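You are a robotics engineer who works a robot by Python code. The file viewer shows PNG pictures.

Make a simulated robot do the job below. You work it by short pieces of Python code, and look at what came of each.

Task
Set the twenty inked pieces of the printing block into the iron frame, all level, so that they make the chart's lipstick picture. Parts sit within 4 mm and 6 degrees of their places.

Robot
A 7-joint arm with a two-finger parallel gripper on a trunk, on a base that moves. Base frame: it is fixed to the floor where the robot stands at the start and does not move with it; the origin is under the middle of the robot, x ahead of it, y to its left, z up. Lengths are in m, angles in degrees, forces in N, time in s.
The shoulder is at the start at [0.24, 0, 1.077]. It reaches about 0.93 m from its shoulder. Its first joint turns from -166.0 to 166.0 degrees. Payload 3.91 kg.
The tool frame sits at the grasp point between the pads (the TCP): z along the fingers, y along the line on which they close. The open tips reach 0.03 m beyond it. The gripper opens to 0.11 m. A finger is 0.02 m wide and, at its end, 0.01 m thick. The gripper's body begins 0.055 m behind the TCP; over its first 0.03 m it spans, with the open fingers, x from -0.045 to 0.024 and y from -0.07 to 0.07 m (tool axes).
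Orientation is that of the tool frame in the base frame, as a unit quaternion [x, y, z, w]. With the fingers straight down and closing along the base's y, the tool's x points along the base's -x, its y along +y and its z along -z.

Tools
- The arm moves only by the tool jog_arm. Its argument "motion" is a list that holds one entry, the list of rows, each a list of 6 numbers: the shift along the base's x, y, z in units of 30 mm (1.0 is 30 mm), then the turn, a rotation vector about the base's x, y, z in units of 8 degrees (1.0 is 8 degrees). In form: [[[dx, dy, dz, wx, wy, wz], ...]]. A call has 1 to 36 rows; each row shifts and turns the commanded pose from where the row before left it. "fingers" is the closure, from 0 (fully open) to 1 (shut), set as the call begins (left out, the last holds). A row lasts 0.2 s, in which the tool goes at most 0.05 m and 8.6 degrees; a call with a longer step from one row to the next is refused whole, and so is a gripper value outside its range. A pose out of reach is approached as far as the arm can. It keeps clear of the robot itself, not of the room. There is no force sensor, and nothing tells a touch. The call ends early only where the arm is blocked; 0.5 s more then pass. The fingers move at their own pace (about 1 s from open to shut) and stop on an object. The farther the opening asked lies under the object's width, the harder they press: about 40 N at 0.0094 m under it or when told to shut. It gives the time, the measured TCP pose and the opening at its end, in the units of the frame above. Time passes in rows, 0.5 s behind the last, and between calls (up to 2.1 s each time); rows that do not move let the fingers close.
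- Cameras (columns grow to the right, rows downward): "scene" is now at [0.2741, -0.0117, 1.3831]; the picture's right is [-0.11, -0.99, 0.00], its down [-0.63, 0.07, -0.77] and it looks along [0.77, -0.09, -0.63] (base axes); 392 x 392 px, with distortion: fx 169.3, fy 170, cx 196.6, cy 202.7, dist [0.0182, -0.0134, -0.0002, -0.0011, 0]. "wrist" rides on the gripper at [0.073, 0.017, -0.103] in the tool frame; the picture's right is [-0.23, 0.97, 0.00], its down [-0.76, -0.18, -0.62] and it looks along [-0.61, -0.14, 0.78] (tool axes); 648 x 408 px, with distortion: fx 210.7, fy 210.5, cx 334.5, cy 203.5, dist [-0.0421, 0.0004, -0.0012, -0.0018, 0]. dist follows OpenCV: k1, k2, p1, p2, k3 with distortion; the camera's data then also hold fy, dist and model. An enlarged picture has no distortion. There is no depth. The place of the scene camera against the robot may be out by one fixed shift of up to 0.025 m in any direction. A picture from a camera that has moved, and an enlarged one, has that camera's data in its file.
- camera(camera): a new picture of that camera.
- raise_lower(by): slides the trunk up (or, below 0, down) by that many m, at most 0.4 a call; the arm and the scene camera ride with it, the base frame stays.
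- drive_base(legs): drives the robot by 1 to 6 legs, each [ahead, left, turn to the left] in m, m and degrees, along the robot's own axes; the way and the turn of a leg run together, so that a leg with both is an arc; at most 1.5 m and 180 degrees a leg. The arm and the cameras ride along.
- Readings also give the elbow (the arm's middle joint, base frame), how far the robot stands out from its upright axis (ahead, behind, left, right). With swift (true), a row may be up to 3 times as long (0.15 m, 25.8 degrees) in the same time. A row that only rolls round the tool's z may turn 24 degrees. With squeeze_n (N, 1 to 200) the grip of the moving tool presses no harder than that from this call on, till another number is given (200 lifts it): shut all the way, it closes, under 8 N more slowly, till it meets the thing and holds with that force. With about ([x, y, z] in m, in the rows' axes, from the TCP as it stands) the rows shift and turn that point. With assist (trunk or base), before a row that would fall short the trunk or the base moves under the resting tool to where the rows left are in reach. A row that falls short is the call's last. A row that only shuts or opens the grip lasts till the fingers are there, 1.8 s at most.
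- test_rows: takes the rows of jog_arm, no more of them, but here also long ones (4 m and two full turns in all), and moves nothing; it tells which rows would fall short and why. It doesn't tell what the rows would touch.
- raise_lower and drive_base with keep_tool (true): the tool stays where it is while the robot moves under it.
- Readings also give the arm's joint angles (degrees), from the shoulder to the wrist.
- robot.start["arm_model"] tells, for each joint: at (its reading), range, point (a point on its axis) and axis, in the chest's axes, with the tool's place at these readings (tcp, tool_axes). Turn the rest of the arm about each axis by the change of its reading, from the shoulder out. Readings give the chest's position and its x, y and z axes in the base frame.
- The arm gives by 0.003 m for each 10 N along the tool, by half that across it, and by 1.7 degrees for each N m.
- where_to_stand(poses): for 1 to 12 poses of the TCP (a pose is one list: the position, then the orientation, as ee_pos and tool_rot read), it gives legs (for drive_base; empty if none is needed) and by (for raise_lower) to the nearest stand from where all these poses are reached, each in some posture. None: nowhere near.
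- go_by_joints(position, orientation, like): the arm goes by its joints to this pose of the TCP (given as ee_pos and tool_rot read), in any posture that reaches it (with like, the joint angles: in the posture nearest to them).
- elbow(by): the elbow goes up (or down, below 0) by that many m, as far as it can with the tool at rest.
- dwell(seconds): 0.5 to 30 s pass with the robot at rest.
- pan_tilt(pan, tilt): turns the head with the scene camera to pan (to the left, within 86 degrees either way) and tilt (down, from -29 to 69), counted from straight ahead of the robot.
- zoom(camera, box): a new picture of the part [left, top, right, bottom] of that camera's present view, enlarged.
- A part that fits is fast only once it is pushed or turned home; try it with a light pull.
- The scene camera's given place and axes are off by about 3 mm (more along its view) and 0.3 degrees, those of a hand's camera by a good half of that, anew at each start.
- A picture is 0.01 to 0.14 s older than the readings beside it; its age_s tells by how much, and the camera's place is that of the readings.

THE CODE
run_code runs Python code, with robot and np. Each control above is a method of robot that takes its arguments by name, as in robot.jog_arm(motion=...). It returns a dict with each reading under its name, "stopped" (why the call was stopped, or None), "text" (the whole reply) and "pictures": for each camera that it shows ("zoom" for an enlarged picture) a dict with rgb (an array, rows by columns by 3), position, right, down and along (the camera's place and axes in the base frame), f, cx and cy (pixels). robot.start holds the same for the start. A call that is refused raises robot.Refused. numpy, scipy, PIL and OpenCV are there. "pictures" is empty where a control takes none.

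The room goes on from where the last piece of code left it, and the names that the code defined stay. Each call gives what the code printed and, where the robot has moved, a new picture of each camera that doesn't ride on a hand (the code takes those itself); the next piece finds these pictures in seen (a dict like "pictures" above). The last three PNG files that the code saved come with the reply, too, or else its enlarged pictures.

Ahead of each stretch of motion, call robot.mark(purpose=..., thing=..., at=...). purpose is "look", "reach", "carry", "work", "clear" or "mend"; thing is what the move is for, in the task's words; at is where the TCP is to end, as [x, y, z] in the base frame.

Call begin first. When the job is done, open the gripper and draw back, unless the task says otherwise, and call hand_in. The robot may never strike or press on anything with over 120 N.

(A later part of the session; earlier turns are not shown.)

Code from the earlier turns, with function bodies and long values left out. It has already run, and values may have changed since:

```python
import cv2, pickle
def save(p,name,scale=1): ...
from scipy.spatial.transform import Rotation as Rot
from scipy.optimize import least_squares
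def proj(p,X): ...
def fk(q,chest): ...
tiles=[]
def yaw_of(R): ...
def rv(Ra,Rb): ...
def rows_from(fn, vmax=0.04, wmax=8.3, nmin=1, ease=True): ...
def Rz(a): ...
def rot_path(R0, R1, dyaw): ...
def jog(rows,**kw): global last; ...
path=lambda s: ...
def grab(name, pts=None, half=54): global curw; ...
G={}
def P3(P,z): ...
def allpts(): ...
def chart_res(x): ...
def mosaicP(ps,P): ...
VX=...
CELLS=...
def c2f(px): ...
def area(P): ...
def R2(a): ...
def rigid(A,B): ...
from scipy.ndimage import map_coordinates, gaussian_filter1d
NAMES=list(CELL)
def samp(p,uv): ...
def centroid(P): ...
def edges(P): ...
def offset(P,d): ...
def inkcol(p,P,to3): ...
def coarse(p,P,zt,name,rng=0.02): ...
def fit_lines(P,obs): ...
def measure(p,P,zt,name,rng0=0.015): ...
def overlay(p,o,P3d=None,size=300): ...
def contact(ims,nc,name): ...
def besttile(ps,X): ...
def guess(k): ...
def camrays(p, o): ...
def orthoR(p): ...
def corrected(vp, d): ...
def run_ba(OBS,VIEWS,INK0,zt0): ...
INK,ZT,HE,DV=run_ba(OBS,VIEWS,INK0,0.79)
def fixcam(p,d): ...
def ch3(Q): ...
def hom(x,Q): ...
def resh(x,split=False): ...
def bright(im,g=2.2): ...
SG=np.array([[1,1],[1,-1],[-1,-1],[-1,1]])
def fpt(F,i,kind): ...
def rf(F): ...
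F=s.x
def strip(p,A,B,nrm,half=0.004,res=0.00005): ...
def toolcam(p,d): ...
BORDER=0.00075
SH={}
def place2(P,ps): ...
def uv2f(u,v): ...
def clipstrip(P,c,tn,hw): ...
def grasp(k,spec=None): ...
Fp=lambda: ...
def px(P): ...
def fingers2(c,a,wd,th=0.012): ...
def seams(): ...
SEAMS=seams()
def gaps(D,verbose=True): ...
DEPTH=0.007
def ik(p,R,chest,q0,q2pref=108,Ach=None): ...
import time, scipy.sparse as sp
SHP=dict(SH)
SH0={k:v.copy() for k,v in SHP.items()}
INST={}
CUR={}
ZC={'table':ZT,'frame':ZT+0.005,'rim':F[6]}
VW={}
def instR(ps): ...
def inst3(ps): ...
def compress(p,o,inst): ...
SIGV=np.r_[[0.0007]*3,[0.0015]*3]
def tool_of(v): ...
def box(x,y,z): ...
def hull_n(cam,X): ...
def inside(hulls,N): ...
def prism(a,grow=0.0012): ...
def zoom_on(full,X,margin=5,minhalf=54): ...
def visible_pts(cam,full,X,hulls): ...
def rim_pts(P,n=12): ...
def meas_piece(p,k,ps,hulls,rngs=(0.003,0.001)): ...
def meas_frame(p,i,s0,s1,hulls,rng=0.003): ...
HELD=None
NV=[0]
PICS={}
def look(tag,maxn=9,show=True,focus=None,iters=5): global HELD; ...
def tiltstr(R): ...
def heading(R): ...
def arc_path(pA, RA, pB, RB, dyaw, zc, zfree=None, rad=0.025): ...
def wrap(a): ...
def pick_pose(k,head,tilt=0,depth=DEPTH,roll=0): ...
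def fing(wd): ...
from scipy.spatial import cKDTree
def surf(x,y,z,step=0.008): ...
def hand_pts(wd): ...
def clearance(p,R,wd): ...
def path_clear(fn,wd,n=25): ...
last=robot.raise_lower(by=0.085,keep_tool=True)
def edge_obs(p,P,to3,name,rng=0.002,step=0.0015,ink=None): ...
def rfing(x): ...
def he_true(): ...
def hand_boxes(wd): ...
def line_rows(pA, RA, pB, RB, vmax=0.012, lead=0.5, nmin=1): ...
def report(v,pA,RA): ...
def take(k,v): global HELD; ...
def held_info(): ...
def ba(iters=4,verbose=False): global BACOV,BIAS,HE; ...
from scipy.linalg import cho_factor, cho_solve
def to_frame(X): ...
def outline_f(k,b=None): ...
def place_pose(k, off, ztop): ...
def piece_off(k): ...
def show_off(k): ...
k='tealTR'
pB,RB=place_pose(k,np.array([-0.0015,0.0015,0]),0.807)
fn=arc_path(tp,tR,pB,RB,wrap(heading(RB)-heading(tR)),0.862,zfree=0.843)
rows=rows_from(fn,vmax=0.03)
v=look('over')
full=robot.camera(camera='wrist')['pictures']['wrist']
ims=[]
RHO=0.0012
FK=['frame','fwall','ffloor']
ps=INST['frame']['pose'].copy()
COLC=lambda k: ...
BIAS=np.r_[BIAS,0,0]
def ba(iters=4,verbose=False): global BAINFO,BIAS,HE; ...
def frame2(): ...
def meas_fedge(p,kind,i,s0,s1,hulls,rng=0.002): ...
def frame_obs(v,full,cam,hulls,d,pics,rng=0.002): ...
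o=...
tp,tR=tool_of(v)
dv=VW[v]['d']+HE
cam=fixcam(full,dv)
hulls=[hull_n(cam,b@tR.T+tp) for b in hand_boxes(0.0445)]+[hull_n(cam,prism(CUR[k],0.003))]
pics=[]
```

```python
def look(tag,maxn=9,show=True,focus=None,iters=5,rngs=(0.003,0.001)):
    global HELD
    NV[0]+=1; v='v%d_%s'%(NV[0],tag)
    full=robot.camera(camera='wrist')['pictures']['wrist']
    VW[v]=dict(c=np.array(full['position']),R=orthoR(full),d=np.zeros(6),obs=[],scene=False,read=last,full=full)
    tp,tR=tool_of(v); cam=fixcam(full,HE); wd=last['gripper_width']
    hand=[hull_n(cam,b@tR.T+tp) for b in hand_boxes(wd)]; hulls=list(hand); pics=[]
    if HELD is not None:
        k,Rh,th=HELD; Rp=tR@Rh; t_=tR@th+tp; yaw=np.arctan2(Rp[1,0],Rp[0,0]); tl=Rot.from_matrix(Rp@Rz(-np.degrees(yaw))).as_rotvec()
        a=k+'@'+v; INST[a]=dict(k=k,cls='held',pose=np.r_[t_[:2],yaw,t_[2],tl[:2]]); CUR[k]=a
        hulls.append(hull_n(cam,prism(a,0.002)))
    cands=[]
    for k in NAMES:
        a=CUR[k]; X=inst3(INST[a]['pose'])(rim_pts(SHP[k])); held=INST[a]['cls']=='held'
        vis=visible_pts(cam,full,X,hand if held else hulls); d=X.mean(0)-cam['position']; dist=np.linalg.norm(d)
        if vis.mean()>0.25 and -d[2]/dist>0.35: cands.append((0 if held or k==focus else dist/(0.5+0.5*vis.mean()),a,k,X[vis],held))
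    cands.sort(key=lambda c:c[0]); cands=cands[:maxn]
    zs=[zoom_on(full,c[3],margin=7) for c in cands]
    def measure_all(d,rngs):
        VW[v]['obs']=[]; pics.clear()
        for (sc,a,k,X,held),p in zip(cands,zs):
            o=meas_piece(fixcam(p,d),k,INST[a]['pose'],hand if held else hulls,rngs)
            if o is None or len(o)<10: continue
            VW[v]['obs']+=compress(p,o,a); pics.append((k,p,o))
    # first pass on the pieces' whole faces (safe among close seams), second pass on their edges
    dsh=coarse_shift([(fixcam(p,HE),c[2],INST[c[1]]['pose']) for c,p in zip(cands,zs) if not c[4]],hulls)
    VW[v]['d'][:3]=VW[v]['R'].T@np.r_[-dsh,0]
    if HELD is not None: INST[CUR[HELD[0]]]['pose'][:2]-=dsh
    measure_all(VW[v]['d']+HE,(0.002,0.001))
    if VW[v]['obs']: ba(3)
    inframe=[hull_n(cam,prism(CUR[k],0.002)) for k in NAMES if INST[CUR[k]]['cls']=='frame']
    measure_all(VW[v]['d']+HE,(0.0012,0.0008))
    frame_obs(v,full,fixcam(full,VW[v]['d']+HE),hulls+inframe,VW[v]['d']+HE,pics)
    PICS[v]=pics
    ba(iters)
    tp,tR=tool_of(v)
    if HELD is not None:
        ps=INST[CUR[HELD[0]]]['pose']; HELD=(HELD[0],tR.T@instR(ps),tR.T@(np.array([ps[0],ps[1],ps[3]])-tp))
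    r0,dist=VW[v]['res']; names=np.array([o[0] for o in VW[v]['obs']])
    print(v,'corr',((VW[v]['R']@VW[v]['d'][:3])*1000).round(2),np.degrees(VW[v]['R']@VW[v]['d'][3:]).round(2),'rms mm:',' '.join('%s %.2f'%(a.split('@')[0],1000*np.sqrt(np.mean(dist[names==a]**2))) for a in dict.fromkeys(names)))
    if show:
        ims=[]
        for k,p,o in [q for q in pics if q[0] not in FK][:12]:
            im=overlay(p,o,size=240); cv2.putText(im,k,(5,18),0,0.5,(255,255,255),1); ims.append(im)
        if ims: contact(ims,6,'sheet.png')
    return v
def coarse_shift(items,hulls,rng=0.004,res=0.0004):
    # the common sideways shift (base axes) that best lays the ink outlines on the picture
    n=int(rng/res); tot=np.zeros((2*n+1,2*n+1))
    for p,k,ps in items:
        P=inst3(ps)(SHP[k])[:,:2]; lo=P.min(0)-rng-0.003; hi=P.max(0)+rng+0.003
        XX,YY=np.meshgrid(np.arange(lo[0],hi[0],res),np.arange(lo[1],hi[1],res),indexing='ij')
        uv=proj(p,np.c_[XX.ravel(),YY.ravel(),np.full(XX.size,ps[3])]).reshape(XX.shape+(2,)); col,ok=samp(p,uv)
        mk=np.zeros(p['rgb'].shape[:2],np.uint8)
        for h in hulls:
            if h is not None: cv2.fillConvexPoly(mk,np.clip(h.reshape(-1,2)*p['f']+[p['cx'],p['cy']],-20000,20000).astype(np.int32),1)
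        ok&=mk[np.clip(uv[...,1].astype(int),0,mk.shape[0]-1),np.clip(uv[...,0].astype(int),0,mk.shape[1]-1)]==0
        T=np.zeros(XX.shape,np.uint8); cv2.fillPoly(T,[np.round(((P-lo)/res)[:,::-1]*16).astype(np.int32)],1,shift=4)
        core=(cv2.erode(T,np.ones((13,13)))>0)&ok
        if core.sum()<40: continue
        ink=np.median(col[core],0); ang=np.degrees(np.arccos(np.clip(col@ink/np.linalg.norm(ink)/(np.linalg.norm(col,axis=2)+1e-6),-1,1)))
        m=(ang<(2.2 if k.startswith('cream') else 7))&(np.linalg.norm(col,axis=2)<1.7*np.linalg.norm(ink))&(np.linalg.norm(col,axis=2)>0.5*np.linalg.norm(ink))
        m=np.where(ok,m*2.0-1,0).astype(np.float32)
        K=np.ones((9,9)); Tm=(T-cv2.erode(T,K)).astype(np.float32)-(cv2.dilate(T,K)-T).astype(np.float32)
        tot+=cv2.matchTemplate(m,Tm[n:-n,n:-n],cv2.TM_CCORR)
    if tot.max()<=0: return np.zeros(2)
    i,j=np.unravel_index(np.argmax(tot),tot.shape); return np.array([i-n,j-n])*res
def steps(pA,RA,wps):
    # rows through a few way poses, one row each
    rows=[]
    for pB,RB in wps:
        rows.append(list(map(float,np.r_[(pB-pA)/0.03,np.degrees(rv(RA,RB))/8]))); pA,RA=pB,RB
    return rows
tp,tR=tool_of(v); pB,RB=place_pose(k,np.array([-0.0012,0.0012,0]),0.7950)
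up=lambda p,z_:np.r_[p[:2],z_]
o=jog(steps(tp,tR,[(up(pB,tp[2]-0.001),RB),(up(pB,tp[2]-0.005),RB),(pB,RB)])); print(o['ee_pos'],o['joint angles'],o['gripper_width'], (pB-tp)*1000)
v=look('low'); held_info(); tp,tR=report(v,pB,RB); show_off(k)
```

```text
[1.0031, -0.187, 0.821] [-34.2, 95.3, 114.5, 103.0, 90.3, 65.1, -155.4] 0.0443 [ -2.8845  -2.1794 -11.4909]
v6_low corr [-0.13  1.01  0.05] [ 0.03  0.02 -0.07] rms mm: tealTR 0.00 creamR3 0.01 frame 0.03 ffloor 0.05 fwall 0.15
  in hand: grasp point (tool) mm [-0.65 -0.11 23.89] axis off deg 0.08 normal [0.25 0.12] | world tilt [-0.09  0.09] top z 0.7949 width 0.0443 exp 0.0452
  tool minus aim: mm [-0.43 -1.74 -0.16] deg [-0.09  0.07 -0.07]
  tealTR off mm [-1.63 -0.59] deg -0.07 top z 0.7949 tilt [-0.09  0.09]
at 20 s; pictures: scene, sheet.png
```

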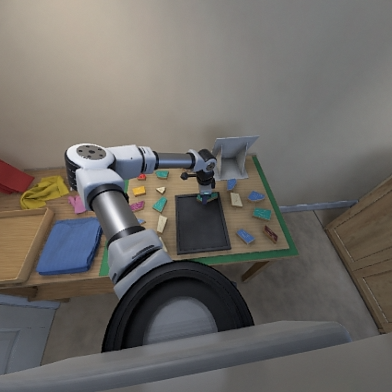

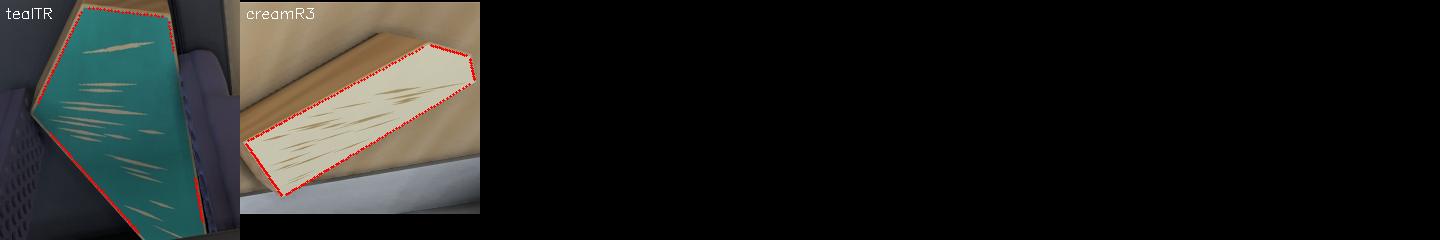

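```python
tp0,tR0=tool_of(v); v0=v
last=robot.dwell(seconds=1.0); print(last['t'],last['ee_pos'],last['joint angles'])
v=look('dwell',show=False); tp0,tR0=tool_of(v0); tp,tR=report(v,tp0,tR0); show_off(k)
for vv in list(VW)[4:]:
    rd=VW[vv]['read']; p_,R_,_,_=fk(np.array(rd['joint angles']),np.zeros(3)); p_=Rz(0.35)@p_+rd['chest position']
    a,b=tool_of(vv); print(vv,'vision',a.round(5),'read-vision',((rd['ee_pos']-a)*1000).round(2),'fk-vision',((p_-a)*1000).round(2),np.degrees(rv(b,Rz(0.35)@R_)).round(2),rd['chest position'])
```

```text
20.6 [1.003, -0.187, 0.8212] [-34.3, 95.3, 114.4, 103.0, 90.3, 65.1, -155.4]
v7_dwell corr [-0.11  0.82 -0.01] [ 0.02  0.01 -0.05] rms mm: tealTR 0.00 creamR3 0.01 frame 0.03 ffloor 0.04 fwall 0.13
  tool minus aim: mm [-0.05 -0.03  0.15] deg [-0.02 -0.01  0.  ]
  tealTR off mm [-1.68 -0.63] deg -0.06 top z 0.7950 tilt [-0.11  0.08]
v2_hover vision [ 1.1387 -0.0941  0.833 ] read-vision [ 1.04 -0.37  2.52] fk-vision [1.78 0.15 2.88] [-0.04 -0.07  0.09] [0.4299, -0.0771, 1.1594]
v3_down vision [ 1.14   -0.0927  0.8119] read-vision [1.17 0.15 3.12] fk-vision [1.53 0.26 2.59] [-0.1  -0.    0.04] [0.43, -0.0771, 1.1594]
v4_grip vision [ 1.1402 -0.0924  0.8122] read-vision [ 1.08 -0.09  2.92] fk-vision [ 1.34 -0.08  2.29] [-0.11  0.04  0.04] [0.43, -0.0771, 1.1594]
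v5_over vision [ 1.0052 -0.1817  0.8304] read-vision [-0.01  0.33  2.83] fk-vision [0.91 0.27 3.61] [ 0.01 -0.11  0.2 ] [0.4289, -0.0775, 1.1601]
v6_low vision [ 1.0019 -0.1857  0.8187] read-vision [ 1.19 -1.35  2.27] fk-vision [-0.05 -0.48  2.69] [ 0.02 -0.01  0.03] [0.4289, -0.0776, 1.1601]
v7_dwell vision [ 1.0018 -0.1857  0.8189] read-vision [ 1.15 -1.32  2.32] fk-vision [ 0.51 -0.18  3.16] [-0.04 -0.05  0.12] [0.4289, -0.0776, 1.1601]
at 21 s; pictures: scene, 252_zoom.png, 253_zoom.png, 254_zoom.png
```

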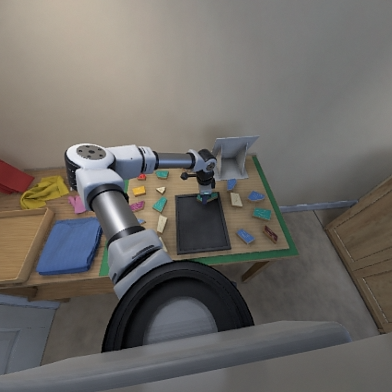

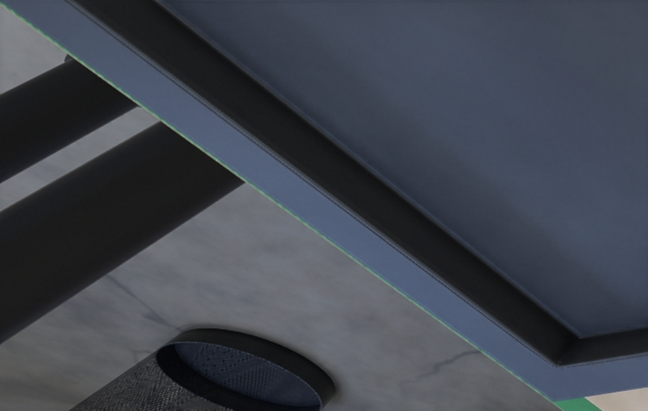

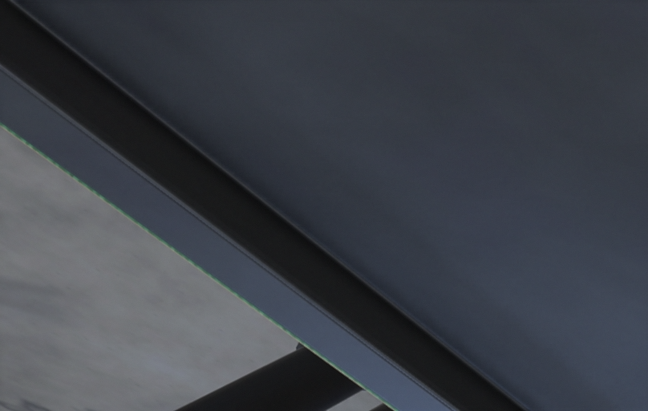

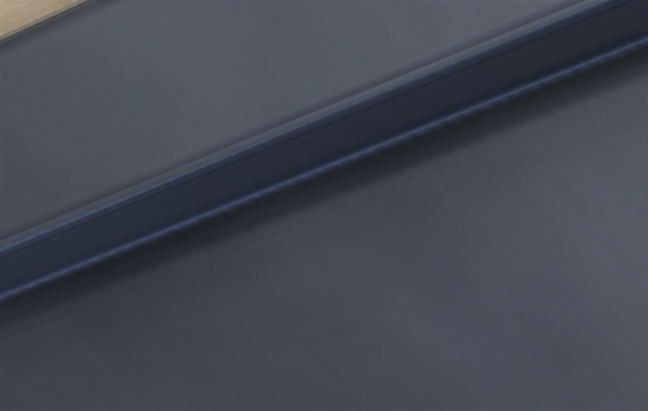

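```python
MOVES=[]
def move(rows,vfrom,**kw):
    o=jog(rows,**kw); d=np.array(rows)[:,:3].sum(0)*0.03; Rr=np.eye(3)
    for r_ in rows: Rr=Rot.from_rotvec(np.radians(np.array(r_[3:])*8)).as_matrix()@Rr
    MOVES.append(dict(v=vfrom,nv=NV[0],d=d,R=Rr,rows=rows,read=o))
    if o['stopped']: raise RuntimeError('stopped')
    return o
def walls(k):
    O=outline_f(k); a,b=(SHP['ffloor'][0]+SHP['fwall'][0])/2
    return (np.array([a-O[:,0].max(),a+O[:,0].min(),b-O[:,1].max(),b+O[:,1].min()])*1000).round(2)
print('wall gaps far,near,left,right',walls(k))
pB,RB=place_pose(k,np.array([0.0010,-0.0013,0]),0.7915)
o=move(steps(tp,tR,[(up(pB,tp[2]),RB),(up(pB,(tp[2]+pB[2])/2),RB),(pB,RB)]),v); print(o['ee_pos'],o['joint angles'],o['gripper_width'], (pB-tp)*1000)
v=look('set'); held_info(); tp,tR=report(v,pB,RB); show_off(k); print('wall gaps far,near,left,right',walls(k)); save(PICS[v][0][1],'b.png',2)
```

```text
wall gaps far,near,left,right [  2.15 213.91  90.51   0.55]
[1.0042, -0.1862, 0.8209] [-34.0, 95.1, 114.5, 102.5, 90.3, 65.2, -155.1] 0.0443 [ 2.6087 -0.8152 -3.4808]
v8_set corr [ 0.89  0.04 -0.78] [-0.04 -0.04  0.01] rms mm: tealTR 0.00 creamR3 0.01 frame 0.08 ffloor 0.08 fwall 0.12
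  in hand: grasp point (tool) mm [-0.63 -0.09 23.86] axis off deg 0.08 normal [0.24 0.09] | world tilt [-0.02  0.06] top z 0.7942 width 0.0443 exp 0.0452
  tool minus aim: mm [-0.69  0.5   2.64] deg [-0.03  0.1  -0.1 ]
  tealTR off mm [ 0.24 -0.83] deg -0.10 top z 0.7942 tilt [-0.02  0.06]
wall gaps far,near,left,right [  0.18 215.83  90.69   0.33]
at 22 s; pictures: scene, sheet.png, b.png
```

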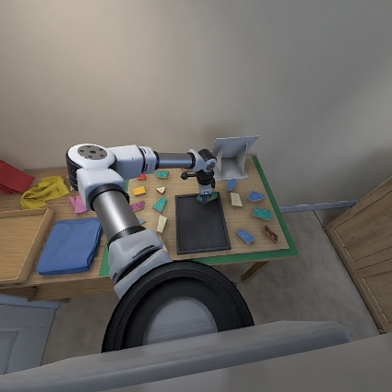

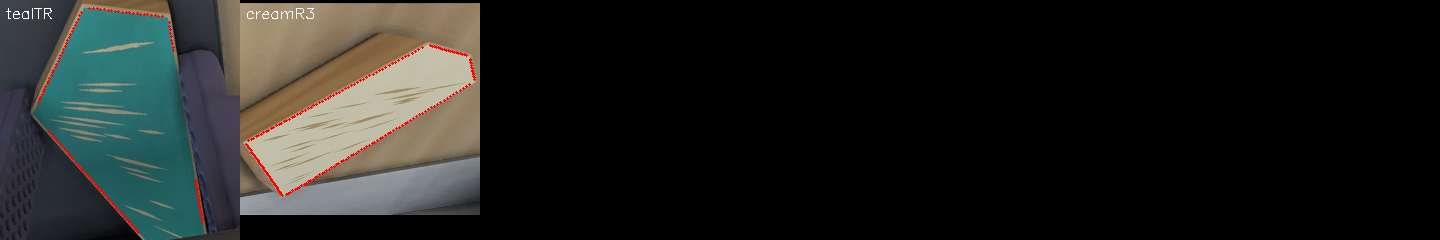

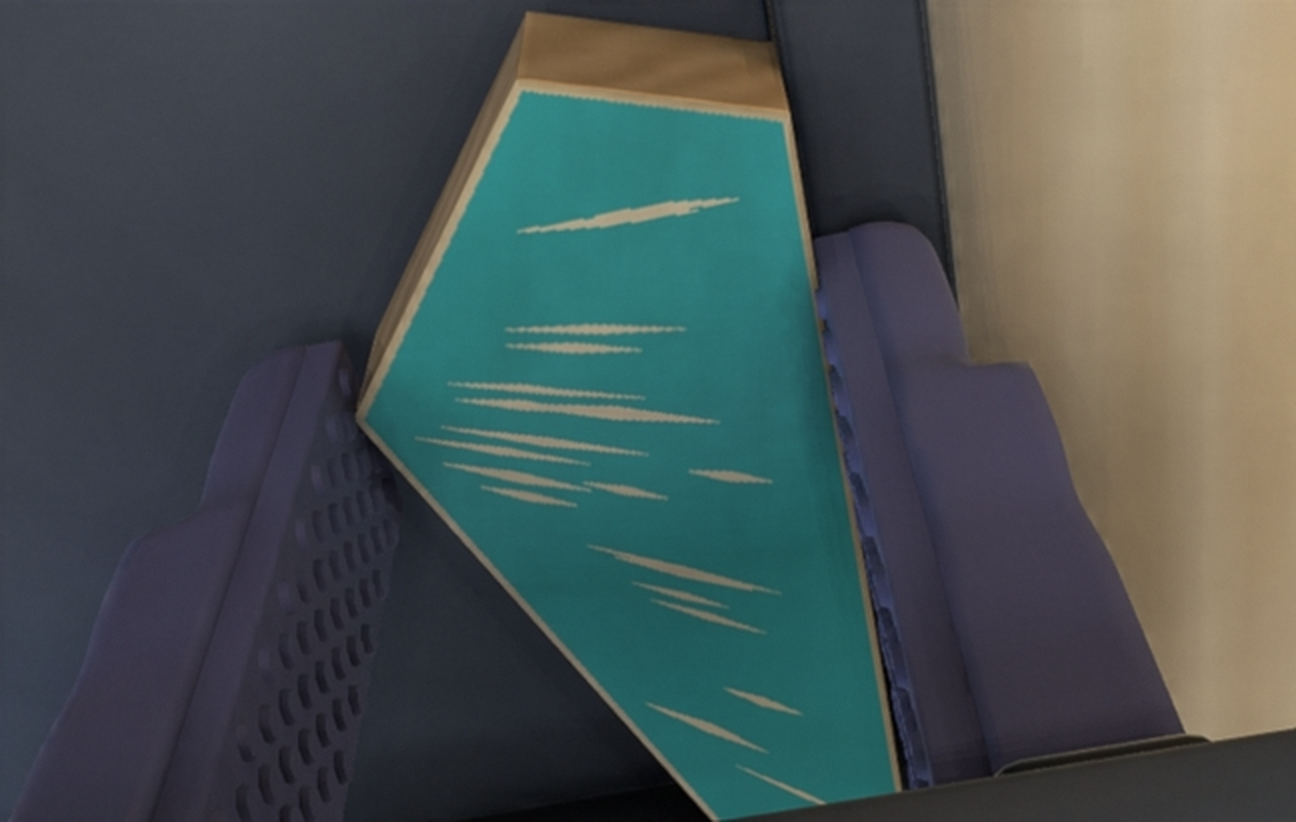

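```python
ZC['frame']=0.7942
def release(k,v,extra=0.008,lift=0.024,ztop=None):
    global HELD
    tp,tR=tool_of(v); ps=INST[CUR[k]]['pose'].copy(); wd=grasp(k)[2]
    robot.mark(purpose='clear', thing=LABEL[k], at=(tp+[0,0,lift]).tolist())
    rows=[[0]*6]+steps(tp,tR,[(tp+[0,0,lift*0.4],tR),(tp+[0,0,lift],tR)])
    move(rows,v,fingers=fing(wd+extra))
    HELD=None; c=centroid(SH[k]); cw=inst3(ps)(c[None])[0]
    a=k+'@f%d'%NV[0]; INST[a]=dict(k=k,cls='frame',pose=np.r_[cw[:2]-R2(ps[2])@c,ps[2],ZC['frame'],0,0],free=True); CUR[k]=a
    v=look('left',focus=k); show_off(k)
    return v
LABEL={'tealTR':'teal piece, top right corner','creamR1':'cream piece, right of the lipstick tip','tealR2':'teal piece, right middle','blueBL':'blue piece, bottom left corner','blueL4':'blue piece, left of the case','creamL3':'cream piece, left of the collar','creamR3':'cream piece, right of the collar','blueBR':'blue piece, bottom right corner','blueR4':'blue piece, right of the case','tealTL':'teal piece, top left corner','creamL1':'cream piece, left of the lipstick tip','tealL2':'teal piece, left middle','blueB2':'blue piece, bottom edge right','blueB1':'blue piece, bottom edge left','creamT':'cream piece, top edge','maroon':'maroon piece of the case','purple':'purple piece of the case','red':'red lipstick tip','pink':'pink collar piece','yellow':'yellow tube piece'}
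v=release(k,v); print(last['ee_pos'],last['gripper_width'],last['t']); print('wall gaps',walls(k)); ba(1,True); save(PICS[v][0][1],'b.png',2)
```

```text
v9_left corr [-1.02  0.12 -0.67] [ 0.05  0.01 -0.01] rms mm: tealTR 0.00 creamR3 0.01 frame 0.06 fwall 0.10 ffloor 0.10
  tealTR off mm [ 0.21 -0.83] deg -0.12 top z 0.7941 tilt [0.03 0.14]
[1.003, -0.187, 0.8427] 0.0535 23.2
wall gaps [  0.16 215.76  90.66   0.28]
ZC {'table': 0.78816, 'frame': 0.7942, 'rim': 0.7817, 'floor': 0.77396} HE [ 1.64 -1.42 -1.05] [ 0.042  0.007 -0.115] bias [-0.17 -0.27 -0.06  0.28  0.11  0.19  0.15] rms 0.35 
 frame [ 0.8969 -0.1555 -0.0336] outer [287.98 217.73] wall [261.15 191.33] floor [261.19 190.93] zwall 0.78245
at 23 s; pictures: scene, sheet.png, b.png
```

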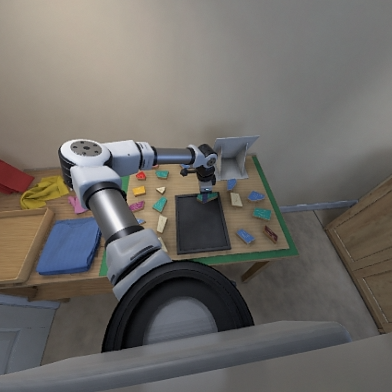

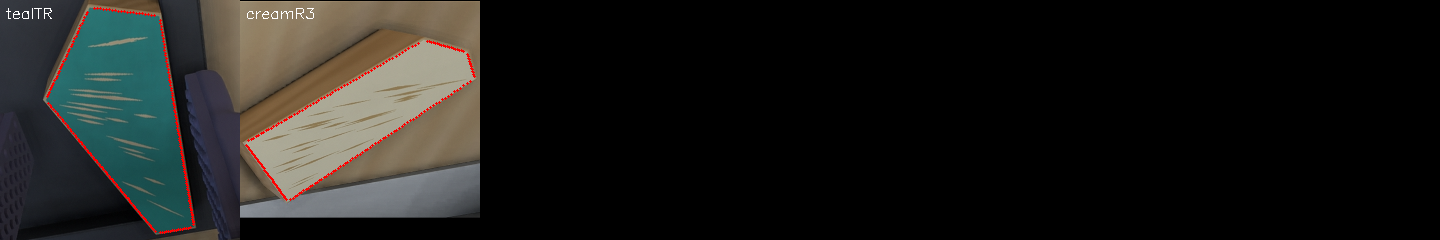

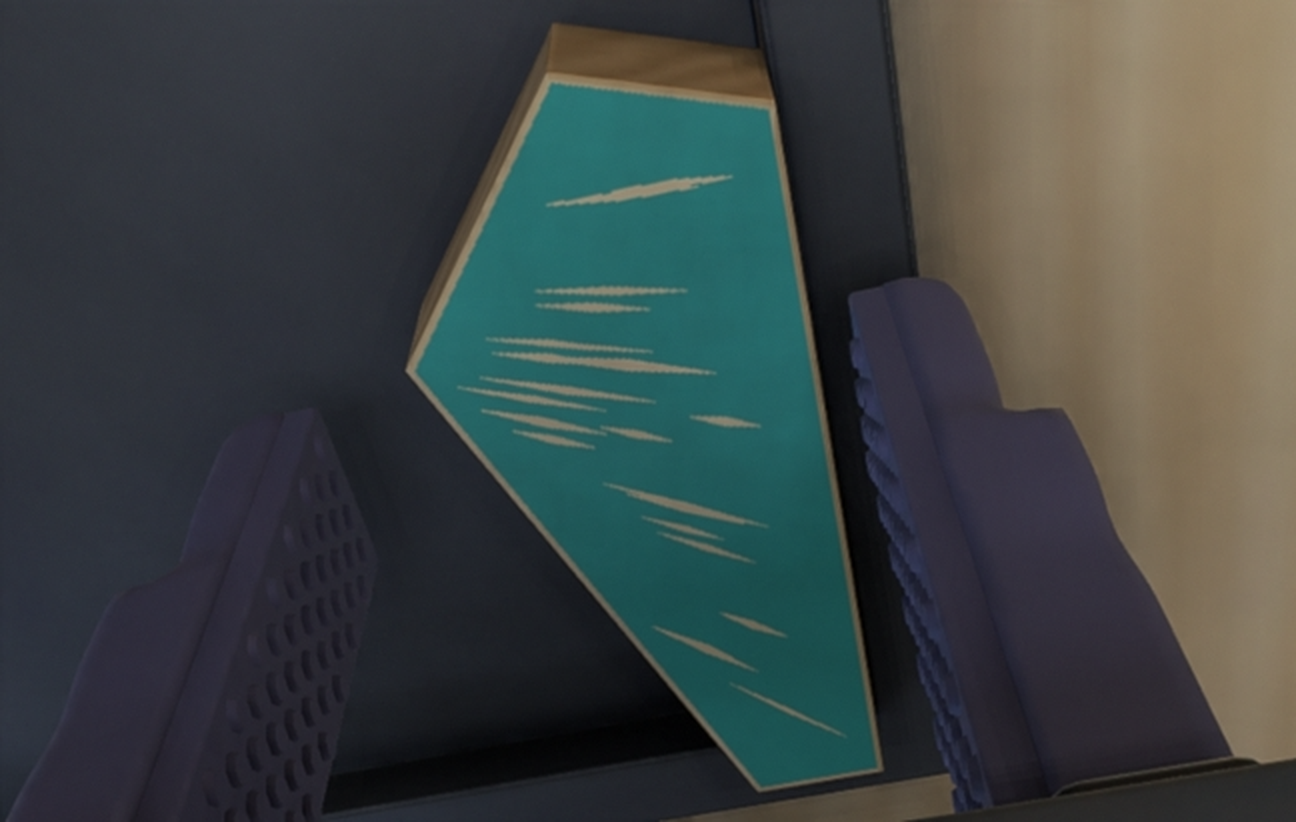

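```python
INST[CUR['tealTR']]['free']=False; PLACED=['tealTR']
CENTER=['creamT','red','yellow','pink','purple','maroon','blueB1','blueB2']
def moved(k,off,b=None):
    O=offset(SH[k],BORDER if b is None else b); c=centroid(SH[k]); return (O-c)@R2(off[2]).T+c+off[:2]
def seam_gaps(O):
    out=[]
    for a,i,b,j,X0,X1 in SEAMS:
        A0,A1=O[a][i],O[a][(i+1)%len(O[a])]; B0,B1=O[b][j],O[b][(j+1)%len(O[b])]
        ta=(A1-A0); La=np.linalg.norm(ta); ta/=La; na=np.array([-ta[1],ta[0]])
        s0,s1=(B0-A0)@ta,(B1-A0)@ta; d0,d1=(B0-A0)@na,(B1-A0)@na
        for s_ in (max(min(s0,s1),0),min(max(s0,s1),La)): out.append((a,b,d0+(d1-d0)*(s_-s0)/(s1-s0)))
    ha,hb=(SHP['ffloor'][0]+SHP['fwall'][0])/2
    for k in NAMES:
        for vn,X in zip(CELLS[k].split(),O[k]):
            u,v_=VX[vn]
            if u==50: out.append((k,'left',hb-X[1]))
            if u==1000: out.append((k,'right',hb+X[1]))
            if v_==50: out.append((k,'far',ha-X[0]))
            if v_==1341: out.append((k,'near',ha+X[0]))
    return out
def layout(stiff=()):
    free=[k for k in NAMES if k not in PLACED]; fixed={k:outline_f(k) for k in PLACED}
    def geo(x):
        O=dict(fixed)
        for i,k in enumerate(free): O[k]=moved(k,x[3*i:3*i+3]*[0.001,0.001,0.03])
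        return seam_gaps(O)
    G0=geo(np.zeros(3*len(free))); g0=np.array([g[2] for g in G0])*1000
    J=np.array([(np.array([g[2] for g in geo(np.eye(3*len(free))[i]*0.1)])*1000-g0)/0.1 for i in range(3*len(free))]).T
    want=np.array([(0.0 if a in CENTER else -0.5) if b not in NAMES else (0.3 if (a in CENTER or b in CENTER) else 0) for a,b,_ in G0])
    act=np.abs(J).sum(1)>0
    s=least_squares(lambda x:np.r_[np.exp(-(g0+J@x-want)[act]/0.8),0.03*x,0.25*x[2::3]],np.zeros(3*len(free)))
    g=g0+J@s.x
    return {k:s.x[3*i:3*i+3]*[0.001,0.001,0.03] for i,k in enumerate(free)},[(a,b,gg) for (a,b,_),gg in zip(G0,g)]
def near_gaps(k):
    O={n:(outline_f(n) if (n in PLACED or n==k) else moved(n,np.zeros(3))) for n in NAMES}; d={}
    for a,b,g in seam_gaps(O):
        if k in (a,b):
            o=b if a==k else a
            if o in PLACED or o not in NAMES: d.setdefault(o,[]).append(round(g*1000,2))
    return ' '.join('%s %s'%(o,'/'.join('%.1f'%x for x in g)) for o,g in d.items())
LAY,GP=layout()
for k in LAY: print(k,(LAY[k][:2]*1000).round(2),round(np.degrees(LAY[k][2]),2),'min gap',round(min(g for a,b,g in GP if k in(a,b) and b in NAMES),2),'wall',[round(g,2) for a,b,g in GP if a==k and b not in NAMES])
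def finger_room(k,margin):
    c,a,wd=grasp(k); ps=INST[CUR[k]]['pose']; best=(9,None)
    Fs=np.vstack([rim_pts(place2(f_,ps),8) for f_ in fingers2(c,a,wd+margin,0.011)])
    for n in NAMES:
        if n!=k and INST[CUR[n]]['cls']=='table':
            d=cKDTree(rim_pts(place2(offset(SH[n],BORDER),INST[CUR[n]]['pose']),60)).query(Fs)[0].min()
            if d<best[0]: best=(round(d*1000,1) /1000,n)
    return best
def go_pick(k,head,v,tilt=0,margin=0.012,depth=DEPTH,dyaw=None,roll=0,zc=0.865,run=True):
    tp,tR=tool_of(v); pT,RT,wd=pick_pose(k,head,tilt,depth,roll); pH=pT+[0,0,0.022]
    dy=wrap(heading(RT)-heading(tR)); 
    if dyaw is not None: dy+=360*round((dyaw-dy)/360)
    fn=arc_path(tp,tR,pH,RT,dy,zc,zfree=0.842); rows=rows_from(fn,vmax=0.035)
    cl=path_clear(fn,wd+margin); cl2=np.round(clearance(pT,RT,wd+margin),3)
    t=robot.test_rows(motion=[(rows+[[0,0,-0.022/0.03,0,0,0]])[:36]])['text']
    print(k,'pick',pT.round(3),'turn %.0f'%dy,len(rows),'rows; clear',cl,cl2,'finger room',finger_room(k,margin),t)
    if not run: return
    assert t=='every row is in reach' and min(cl.min(),cl2.min())>0.008
    robot.mark(purpose='reach', thing=LABEL[k], at=pT.tolist())
    o=move(rows,v,fingers=fing(wd+margin)); print('  q',o['joint angles'])
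    v=look('hover',focus=k); tp,tR=report(v,pH,RT)
    pT,RT,wd=pick_pose(k,head,tilt,depth,roll)
    assert np.linalg.norm((tp-pT)[:2])<0.006
    o=move(steps(tp,tR,[(up(pT,tp[2]-0.007),RT),(up(pT,pT[2]+0.004),RT),(pT,RT)]),v)
    v=look('down',focus=k); report(v,pT,RT); take(k,v); held_info()
    return v
v=go_pick('creamR1',59,v,margin=0.010); save(VW[v]['full'],'a.png',1.5)
```

```text
tealTL [-0.22  0.49] -0.13 min gap 0.74 wall [np.float64(0.28), np.float64(0.59), np.float64(0.72), np.float64(0.2)]
creamT [-0.19  0.21] -0.1 min gap 1.01 wall [np.float64(0.62), np.float64(0.7)]
red [ 0.12 -0.24] -0.35 min gap 1.04 wall []
creamL1 [0.18 0.27] -0.14 min gap 0.67 wall [np.float64(0.44), np.float64(0.62)]
creamR1 [ 0.3  -0.55] -0.21 min gap 0.67 wall [np.float64(0.41), np.float64(0.46)]
tealL2 [0.56 0.22] -0.21 min gap 0.67 wall [np.float64(0.57), np.float64(0.49)]
yellow [0.3  0.05] -0.23 min gap 1.04 wall []
tealR2 [ 0.3  -0.43] -0.14 min gap 0.71 wall [np.float64(0.22), np.float64(0.51)]
creamL3 [0.81 0.49] -0.2 min gap 0.71 wall [np.float64(0.34), np.float64(0.46)]
pink [ 0.28 -0.04] -0.28 min gap 1.04 wall []
creamR3 [ 0.46 -0.46] -0.12 min gap 0.72 wall [np.float64(0.29), np.float64(0.31)]
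blueL4 [0.99 0.27] -0.1 min gap 0.79 wall [np.float64(0.46), np.float64(0.46)]
purple [ 0.32 -0.01] -0.16 min gap 0.9 wall []
maroon [0.44 0.13] -0.3 min gap 0.9 wall []
blueR4 [ 0.82 -0.19] -0.23 min gap 0.79 wall [np.float64(0.27), np.float64(0.39)]
blueBL [0.8  0.53] 0.02 min gap 0.83 wall [np.float64(0.19), np.float64(1.03), np.float64(0.26), np.float64(1.02)]
blueB1 [0.6  0.44] -0.07 min gap 1.01 wall [np.float64(0.61), np.float64(0.54)]
blueB2 [ 0.6  -0.11] -0.04 min gap 1.03 wall [np.float64(0.74), np.float64(0.7)]
blueBR [ 0.75 -0.07] -0.24 min gap 0.79 wall [np.float64(0.14), np.float64(0.47), np.float64(1.11), np.float64(1.18)]
creamR1 pick [0.89  0.008 0.811] turn -29 8 rows; clear [0.111 0.26 ] [0.317 0.342] finger room (np.float64(0.0065), 'creamL3') every row is in reach
  q [-68.1, 103.6, 118.4, 125.8, 95.2, 59.0, -114.3]
v10_hover corr [-0.21  0.31  0.24] [ 0.02 -0.02 -0.06] rms mm: creamR1 0.01 tealL2 0.01 blueB2 0.00 blueB1 0.00 frame 0.03 fwall 0.03 ffloor 0.12
  tool minus aim: mm [ 0.99 -0.43  0.06] deg [-0.11 -0.06  0.19]
v11_down corr [ 0.29 -0.73  0.47] [ 0.07 -0.04  0.03] rms mm: creamR1 0.02 tealL2 0.01 blueB2 0.00 tealTR 0.01 frame 0.03 fwall 0.03 ffloor 0.03
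  tool minus aim: mm [-0.55 -0.3  -0.63] deg [-0.02 -0.04  0.23]
  in hand: grasp point (tool) mm [ 0.54  0.31 22.37] axis off deg -0.24 normal [-0.    0.04] | world tilt [ 0. -0.] top z 0.7882 width 0.0822 exp 0.0722
at 26 s; pictures: scene, sheet.png, a.png
```

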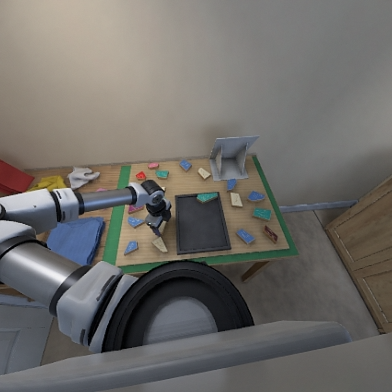

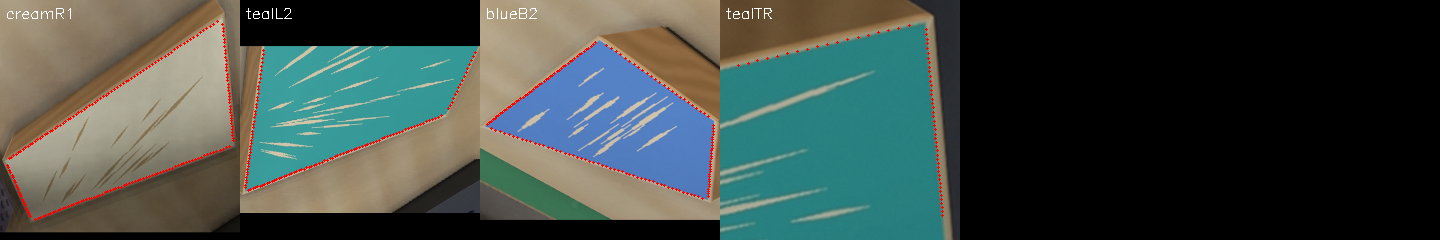

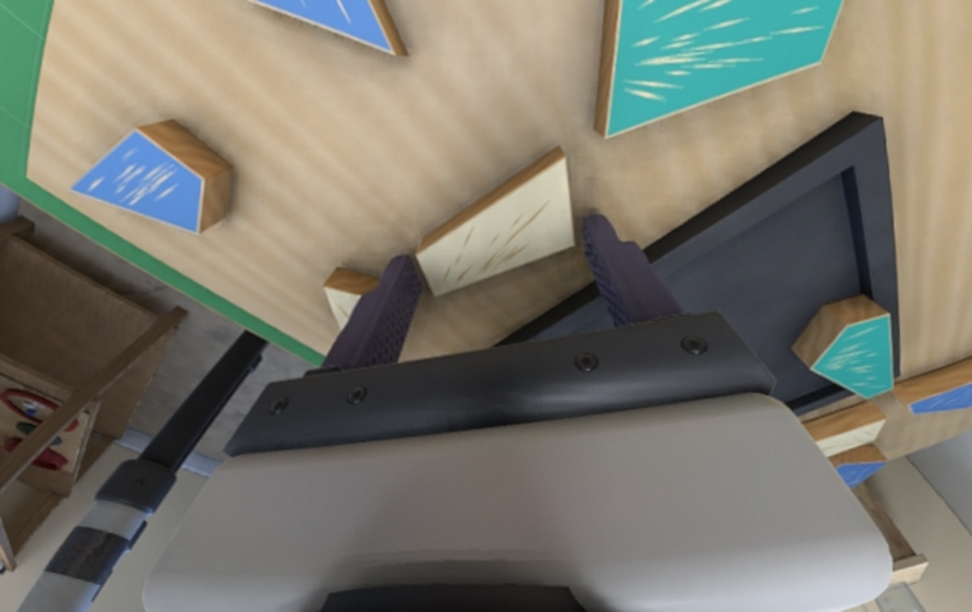

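```python
def carry(k,v,free,dyaw=None,squeeze=20,zover=0.0245,zc=0.864,run=True):
    global HELD
    _,Rh,th=HELD; c,a,wd=grasp(k); g=Rh@np.r_[c,0]+th; th=th-np.array([0,g[1]+0.0001,0]); HELD=(k,Rh,th)
    tp,tR=tool_of(v); off=LAY[k]+np.r_[free,0]
    pB,RB=place_pose(k,off,ZC['frame']+zover); dy=wrap(heading(RB)-heading(tR))
    if dyaw is not None: dy+=360*round((dyaw-dy)/360)
    fn=arc_path(tp,tR,pB,RB,dy,zc,zfree=tp[2]+0.032); rows=rows_from(fn,vmax=0.03)
    cl=path_clear(fn,wd); pE=place_pose(k,LAY[k],ZC['frame'])[0]
    tr=rows+[[0,0,-zover/0.03,0,0,0]]
    if len(tr)>36: tr=rows_from(fn,vmax=0.08,wmax=20)+tr[-1:]
    t=robot.test_rows(motion=[tr])['text']
    print(k,'carry to',pB.round(3),'turn %.0f'%dy,len(rows),'rows; clear',cl,t)
    if not run: return
    assert t=='every row is in reach' and cl.min()>0.008
    robot.mark(purpose='carry', thing=LABEL[k], at=pE.tolist())
    o=move([[0]*6]+rows,v,fingers=1.0,squeeze_n=squeeze); print('  q',o['joint angles'],o['gripper_width'])
    assert abs(o['gripper_width']-wd)<0.004
    v=look('over'); report(v,pB,RB); held_info(); show_off(k); print('  gaps',near_gaps(k))
    return v
def lower(k,v,free,dz,first=0.001):
    tp,tR=tool_of(v); pB,RB=place_pose(k,LAY[k]+np.r_[free,0],ZC['frame']+dz); H_=tp[2]-pB[2]
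    zs=[tp[2]-min(first,H_/3)]+([tp[2]-0.3*H_,tp[2]-0.7*H_] if H_>0.012 else [tp[2]-0.55*H_] if H_>0.004 else [])+[pB[2]]
    o=move(steps(tp,tR,[(up(pB,z_),RB) for z_ in zs]),v); print('  delta',((pB-tp)*1000).round(2),'q',o['joint angles'])
    v=look('low'); report(v,pB,RB); held_info(); show_off(k); print('  gaps',near_gaps(k))
    return v
k='creamR1'; v=carry(k,v,[-0.0015,0.0015]); save(VW[v]['full'],'a.png',1.5)
```

```text
creamR1 carry to [ 0.966 -0.216  0.841] turn -61 11 rows; clear [0.091 0.244] every row is in reach
  q [-33.1, 98.2, 112.6, 109.9, 90.0, 66.0, -73.0] 0.0716
v12_over corr [-0.48 -0.41 -0.3 ] [ 0.    0.03 -0.08] rms mm: creamR1 0.01 tealTR 0.02 creamL1 0.03 tealL2 0.02 tealR2 0.03 blueBL 0.01 blueB1 0.06 purple 0.03 creamT 0.03 frame 0.09 fwall 0.07 ffloor 0.23
  tool minus aim: mm [1.11 1.23 3.04] deg [ 0.14 -0.34 -0.21]
  in hand: grasp point (tool) mm [ 0.43 -0.01 22.45] axis off deg -0.29 normal [0.41 0.21] | world tilt [0.32 0.07] top z 0.8215 width 0.0716 exp 0.0722
  creamR1 off mm [-0.15  2.07] deg -0.48 top z 0.8215 tilt [0.32 0.07]
  gaps tealTR -0.1/0.2 right 2.7/2.9
at 30 s; pictures: scene, sheet.png, a.png
```

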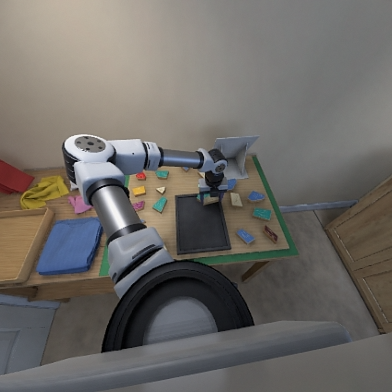

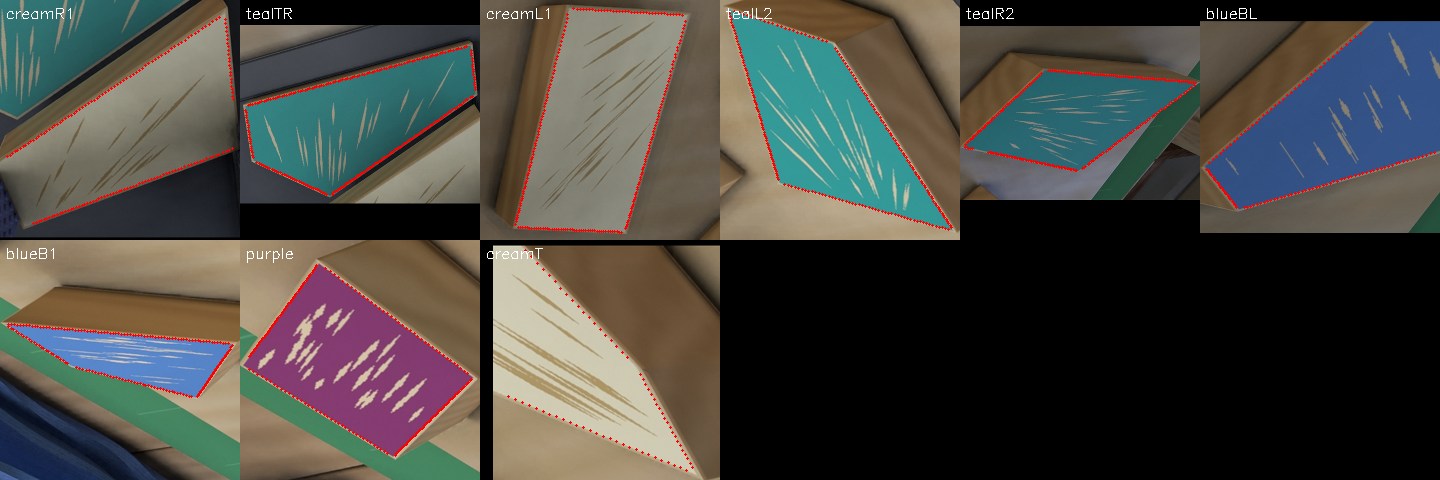

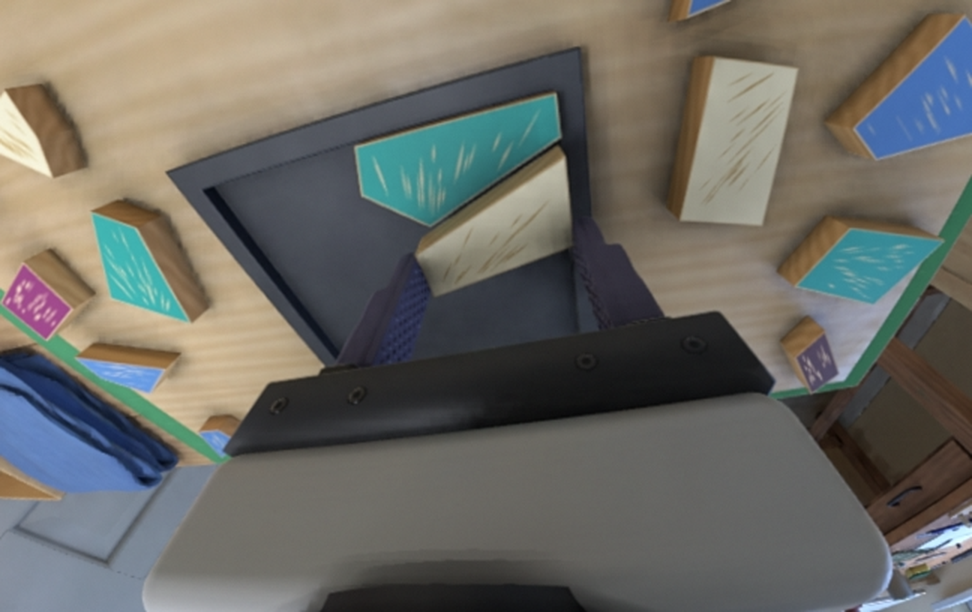

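```python
v=lower(k,v,[-0.0014,0.0010],0.002)
```

```text
delta [ -1.05  -1.51 -25.43] q [-32.4, 95.8, 115.0, 108.8, 92.7, 64.0, -73.6]
v13_low corr [-1.06 -0.33  0.11] [ 0.05  0.01 -0.  ] rms mm: creamR1 0.01 tealTR 0.01 creamL1 0.03 tealL2 0.02 tealR2 0.02 blueBL 0.01 frame 0.03 fwall 0.17 ffloor 0.24
  tool minus aim: mm [-1.03  0.31 -0.73] deg [-0.18  0.07 -0.25]
  in hand: grasp point (tool) mm [ 0.45 -0.   22.45] axis off deg -0.30 normal [0.41 0.31] | world tilt [-0.08  0.08] top z 0.7954 width 0.0716 exp 0.0722
  creamR1 off mm [-2.19  0.6 ] deg -0.49 top z 0.7954 tilt [-0.08  0.08]
  gaps tealTR 2.2/2.6 right 1.2/1.4
at 31 s; pictures: scene, sheet.png
```

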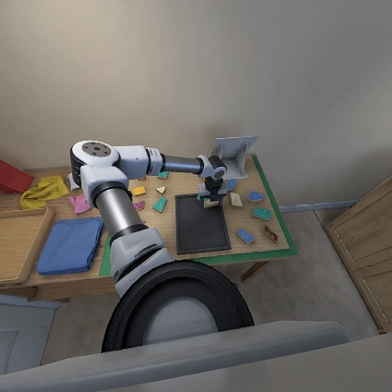

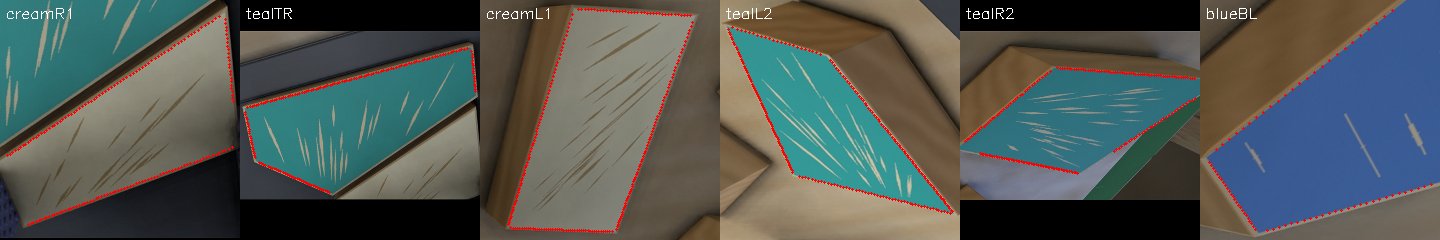

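```python
def cum():
    vs=list(VW); base=None; out=[]
    for m in MOVES:
        nxt=[x for x in vs if x.startswith('v%d_'%(m['nv']+1))]
        if base is None: base=list(tool_of(m['v']))
        base=[base[0]+m['d'],m['R']@base[1]]
        if not nxt: continue
        a,b=tool_of(nxt[0]); out.append((nxt[0],(a-base[0])*1000,np.degrees(rv(base[1],b)),m))
    return out
v=lower(k,v,[0,0],-0.0005,first=0.0)
for n_,e,er,m in cum(): print(n_.ljust(10),'cmd',(m['d']*1000).round(1),'cum err',e.round(2),er.round(2),m['read']['joint angles'],m['read']['chest position'])
```

```text
delta [ 2.4  -1.31 -1.76] q [-32.1, 95.7, 114.9, 108.2, 92.4, 64.1, -73.7]
v14_low corr [-0.68 -0.79  0.25] [ 0.05 -0.01  0.03] rms mm: creamR1 0.00 tealTR 0.01 creamL1 0.01 tealL2 0.02 tealR2 0.02 blueBL 0.01 frame 0.04 fwall 0.14 ffloor 0.25
  tool minus aim: mm [ 0.24 -0.09  1.12] deg [-0.04  0.15  0.17]
  in hand: grasp point (tool) mm [ 0.47 -0.02 22.38] axis off deg -0.28 normal [0.31 0.31] | world tilt [-0.05  0.05] top z 0.7948 width 0.0716 exp 0.0722
  creamR1 off mm [ 0.48 -0.6 ] deg -0.03 top z 0.7948 tilt [-0.05  0.05]
  gaps tealTR 0.4/0.2 right 0.2/0.1
v8_set     cmd [ 2.6 -0.8 -3.5] cum err [-0.69  0.51  2.63] [-0.03  0.1  -0.1 ] [-34.0, 95.1, 114.5, 102.5, 90.3, 65.2, -155.1] [0.4285, -0.0775, 1.1603]
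v9_left    cmd [ 0.  0. 24.] cum err [-1.95  0.32  0.38] [-0.04  0.06 -0.09] [-34.8, 97.1, 112.7, 104.0, 88.4, 66.4, -155.1] [0.4289, -0.0776, 1.1601]
v10_hover  cmd [-112.1  194.1   -6.6] cum err [-0.82 -0.13  0.37] [-0.14  0.05  0.08] [-68.1, 103.6, 118.4, 125.8, 95.2, 59.0, -114.3] [0.4289, -0.0776, 1.1601]
v11_down   cmd [ -1.    0.4 -22.1] cum err [-1.39 -0.42 -0.26] [-0.16 -0.    0.31] [-67.1, 101.4, 121.1, 124.6, 98.5, 58.0, -115.5] [0.4289, -0.0776, 1.1601]
v12_over   cmd [  76.2 -223.2   30.4] cum err [-0.28  0.85  2.79] [ 0.06 -0.2   0.1 ] [-33.1, 98.2, 112.6, 109.9, 90.0, 66.0, -73.0] [0.4289, -0.0776, 1.1601]
v13_low    cmd [ -1.   -1.5 -25.4] cum err [-1.32  1.16  2.06] [-0.12 -0.13 -0.15] [-32.4, 95.8, 115.0, 108.8, 92.7, 64.0, -73.6] [0.4288, -0.0775, 1.1602]
v14_low    cmd [ 2.4 -1.3 -1.8] cum err [-1.09  1.07  3.19] [-0.15  0.03  0.02] [-32.1, 95.7, 114.9, 108.2, 92.4, 64.1, -73.7] [0.4288, -0.0775, 1.1602]
at 32 s; pictures: scene, sheet.png
```

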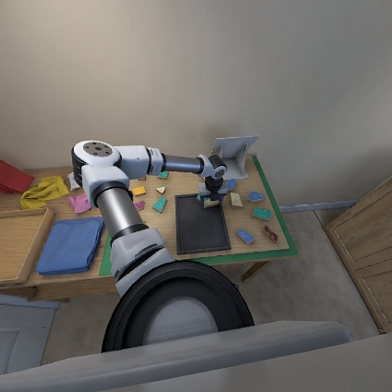

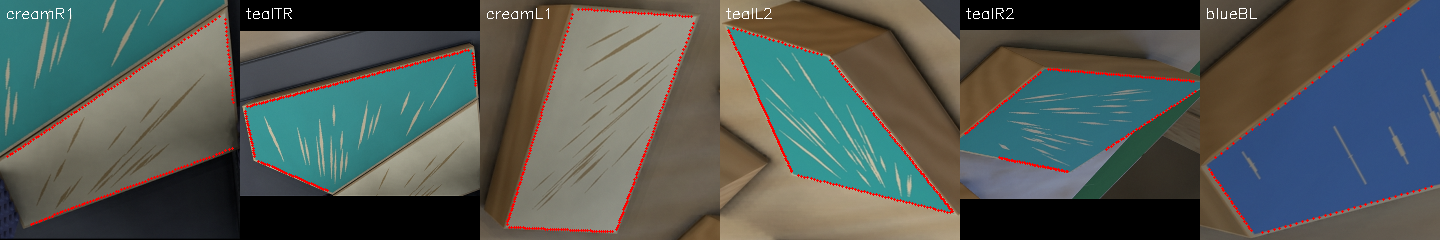

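```python
def settle(k,tolz=0.0005,tolt=0.6):
    global LAY,GP
    o,z_=piece_off(k); tl=np.degrees(np.abs(INST[CUR[k]]['pose'][4:6]).max())
    ok=abs(z_-ZC['frame'])<tolz and tl<tolt
    print('  level' if ok else '  NOT LEVEL',k,'dz %.2f mm, tilt %.2f'%((z_-ZC['frame'])*1000,tl))
    if ok:
        INST[CUR[k]]['free']=False
        if k not in PLACED: PLACED.append(k)
        ba(3); print('  gaps',near_gaps(k))
        if len(PLACED)<20: LAY,GP=layout()
    return ok
v=release(k,v); save(PICS[v][0][1],'b.png',2)
if settle(k):
    k='tealR2'; v=go_pick(k,-30,v); save(VW[v]['full'],'a.png',1.5)
```

```text
v15_left corr [-1.2   0.92 -0.48] [ 0.06 -0.1   0.1 ] rms mm: creamR1 0.01 tealTR 0.01 creamL1 0.01 tealL2 0.01 tealR2 0.01 blueBL 0.02 blueB1 0.06 purple 0.03 frame 0.07 fwall 0.09 ffloor 0.20
  creamR1 off mm [ 0.49 -0.64] deg -0.05 top z 0.7941 tilt [0.12 0.36]
  level creamR1 dz -0.05 mm, tilt 0.36
  gaps tealTR 0.4/0.2 right 0.2/0.1
tealR2 pick [ 0.886 -0.435  0.811] turn -29 9 rows; clear [0.087 0.243] [0.178 0.328] finger room (np.float64(0.0363), 'creamL1') every row is in reach
  q [-1.6, 92.7, 110.6, 99.0, 90.5, 69.3, -66.6]
v16_hover corr [-0.77  0.57  0.37] [0.03 0.03 0.11] rms mm: tealR2 0.06 blueBL 0.02 creamL1 0.02 creamR1 0.02 tealTR 0.02 blueBR 0.02 frame 0.01 fwall 0.14 ffloor 0.49
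  tool minus aim: mm [-0.44 -1.22 -4.44] deg [0.07 0.03 0.1 ]
v17_down corr [0.41 0.47 0.95] [0.   0.05 0.03] rms mm: tealR2 0.04 blueBL 0.02 creamL1 0.02 creamR1 0.07 tealTR 0.02 blueBR 0.01 frame 0.02 fwall 0.15 ffloor 0.42
  tool minus aim: mm [ 0.98 -0.18  0.45] deg [-0.02  0.03  0.2 ]
  in hand: grasp point (tool) mm [-0.89  0.33 23.46] axis off deg -0.22 normal [-0.02  0.01] | world tilt [-0.02  0.01] top z 0.7881 width 0.0846 exp 0.0724
at 37 s; pictures: scene, b.png, sheet.png, a.png
```

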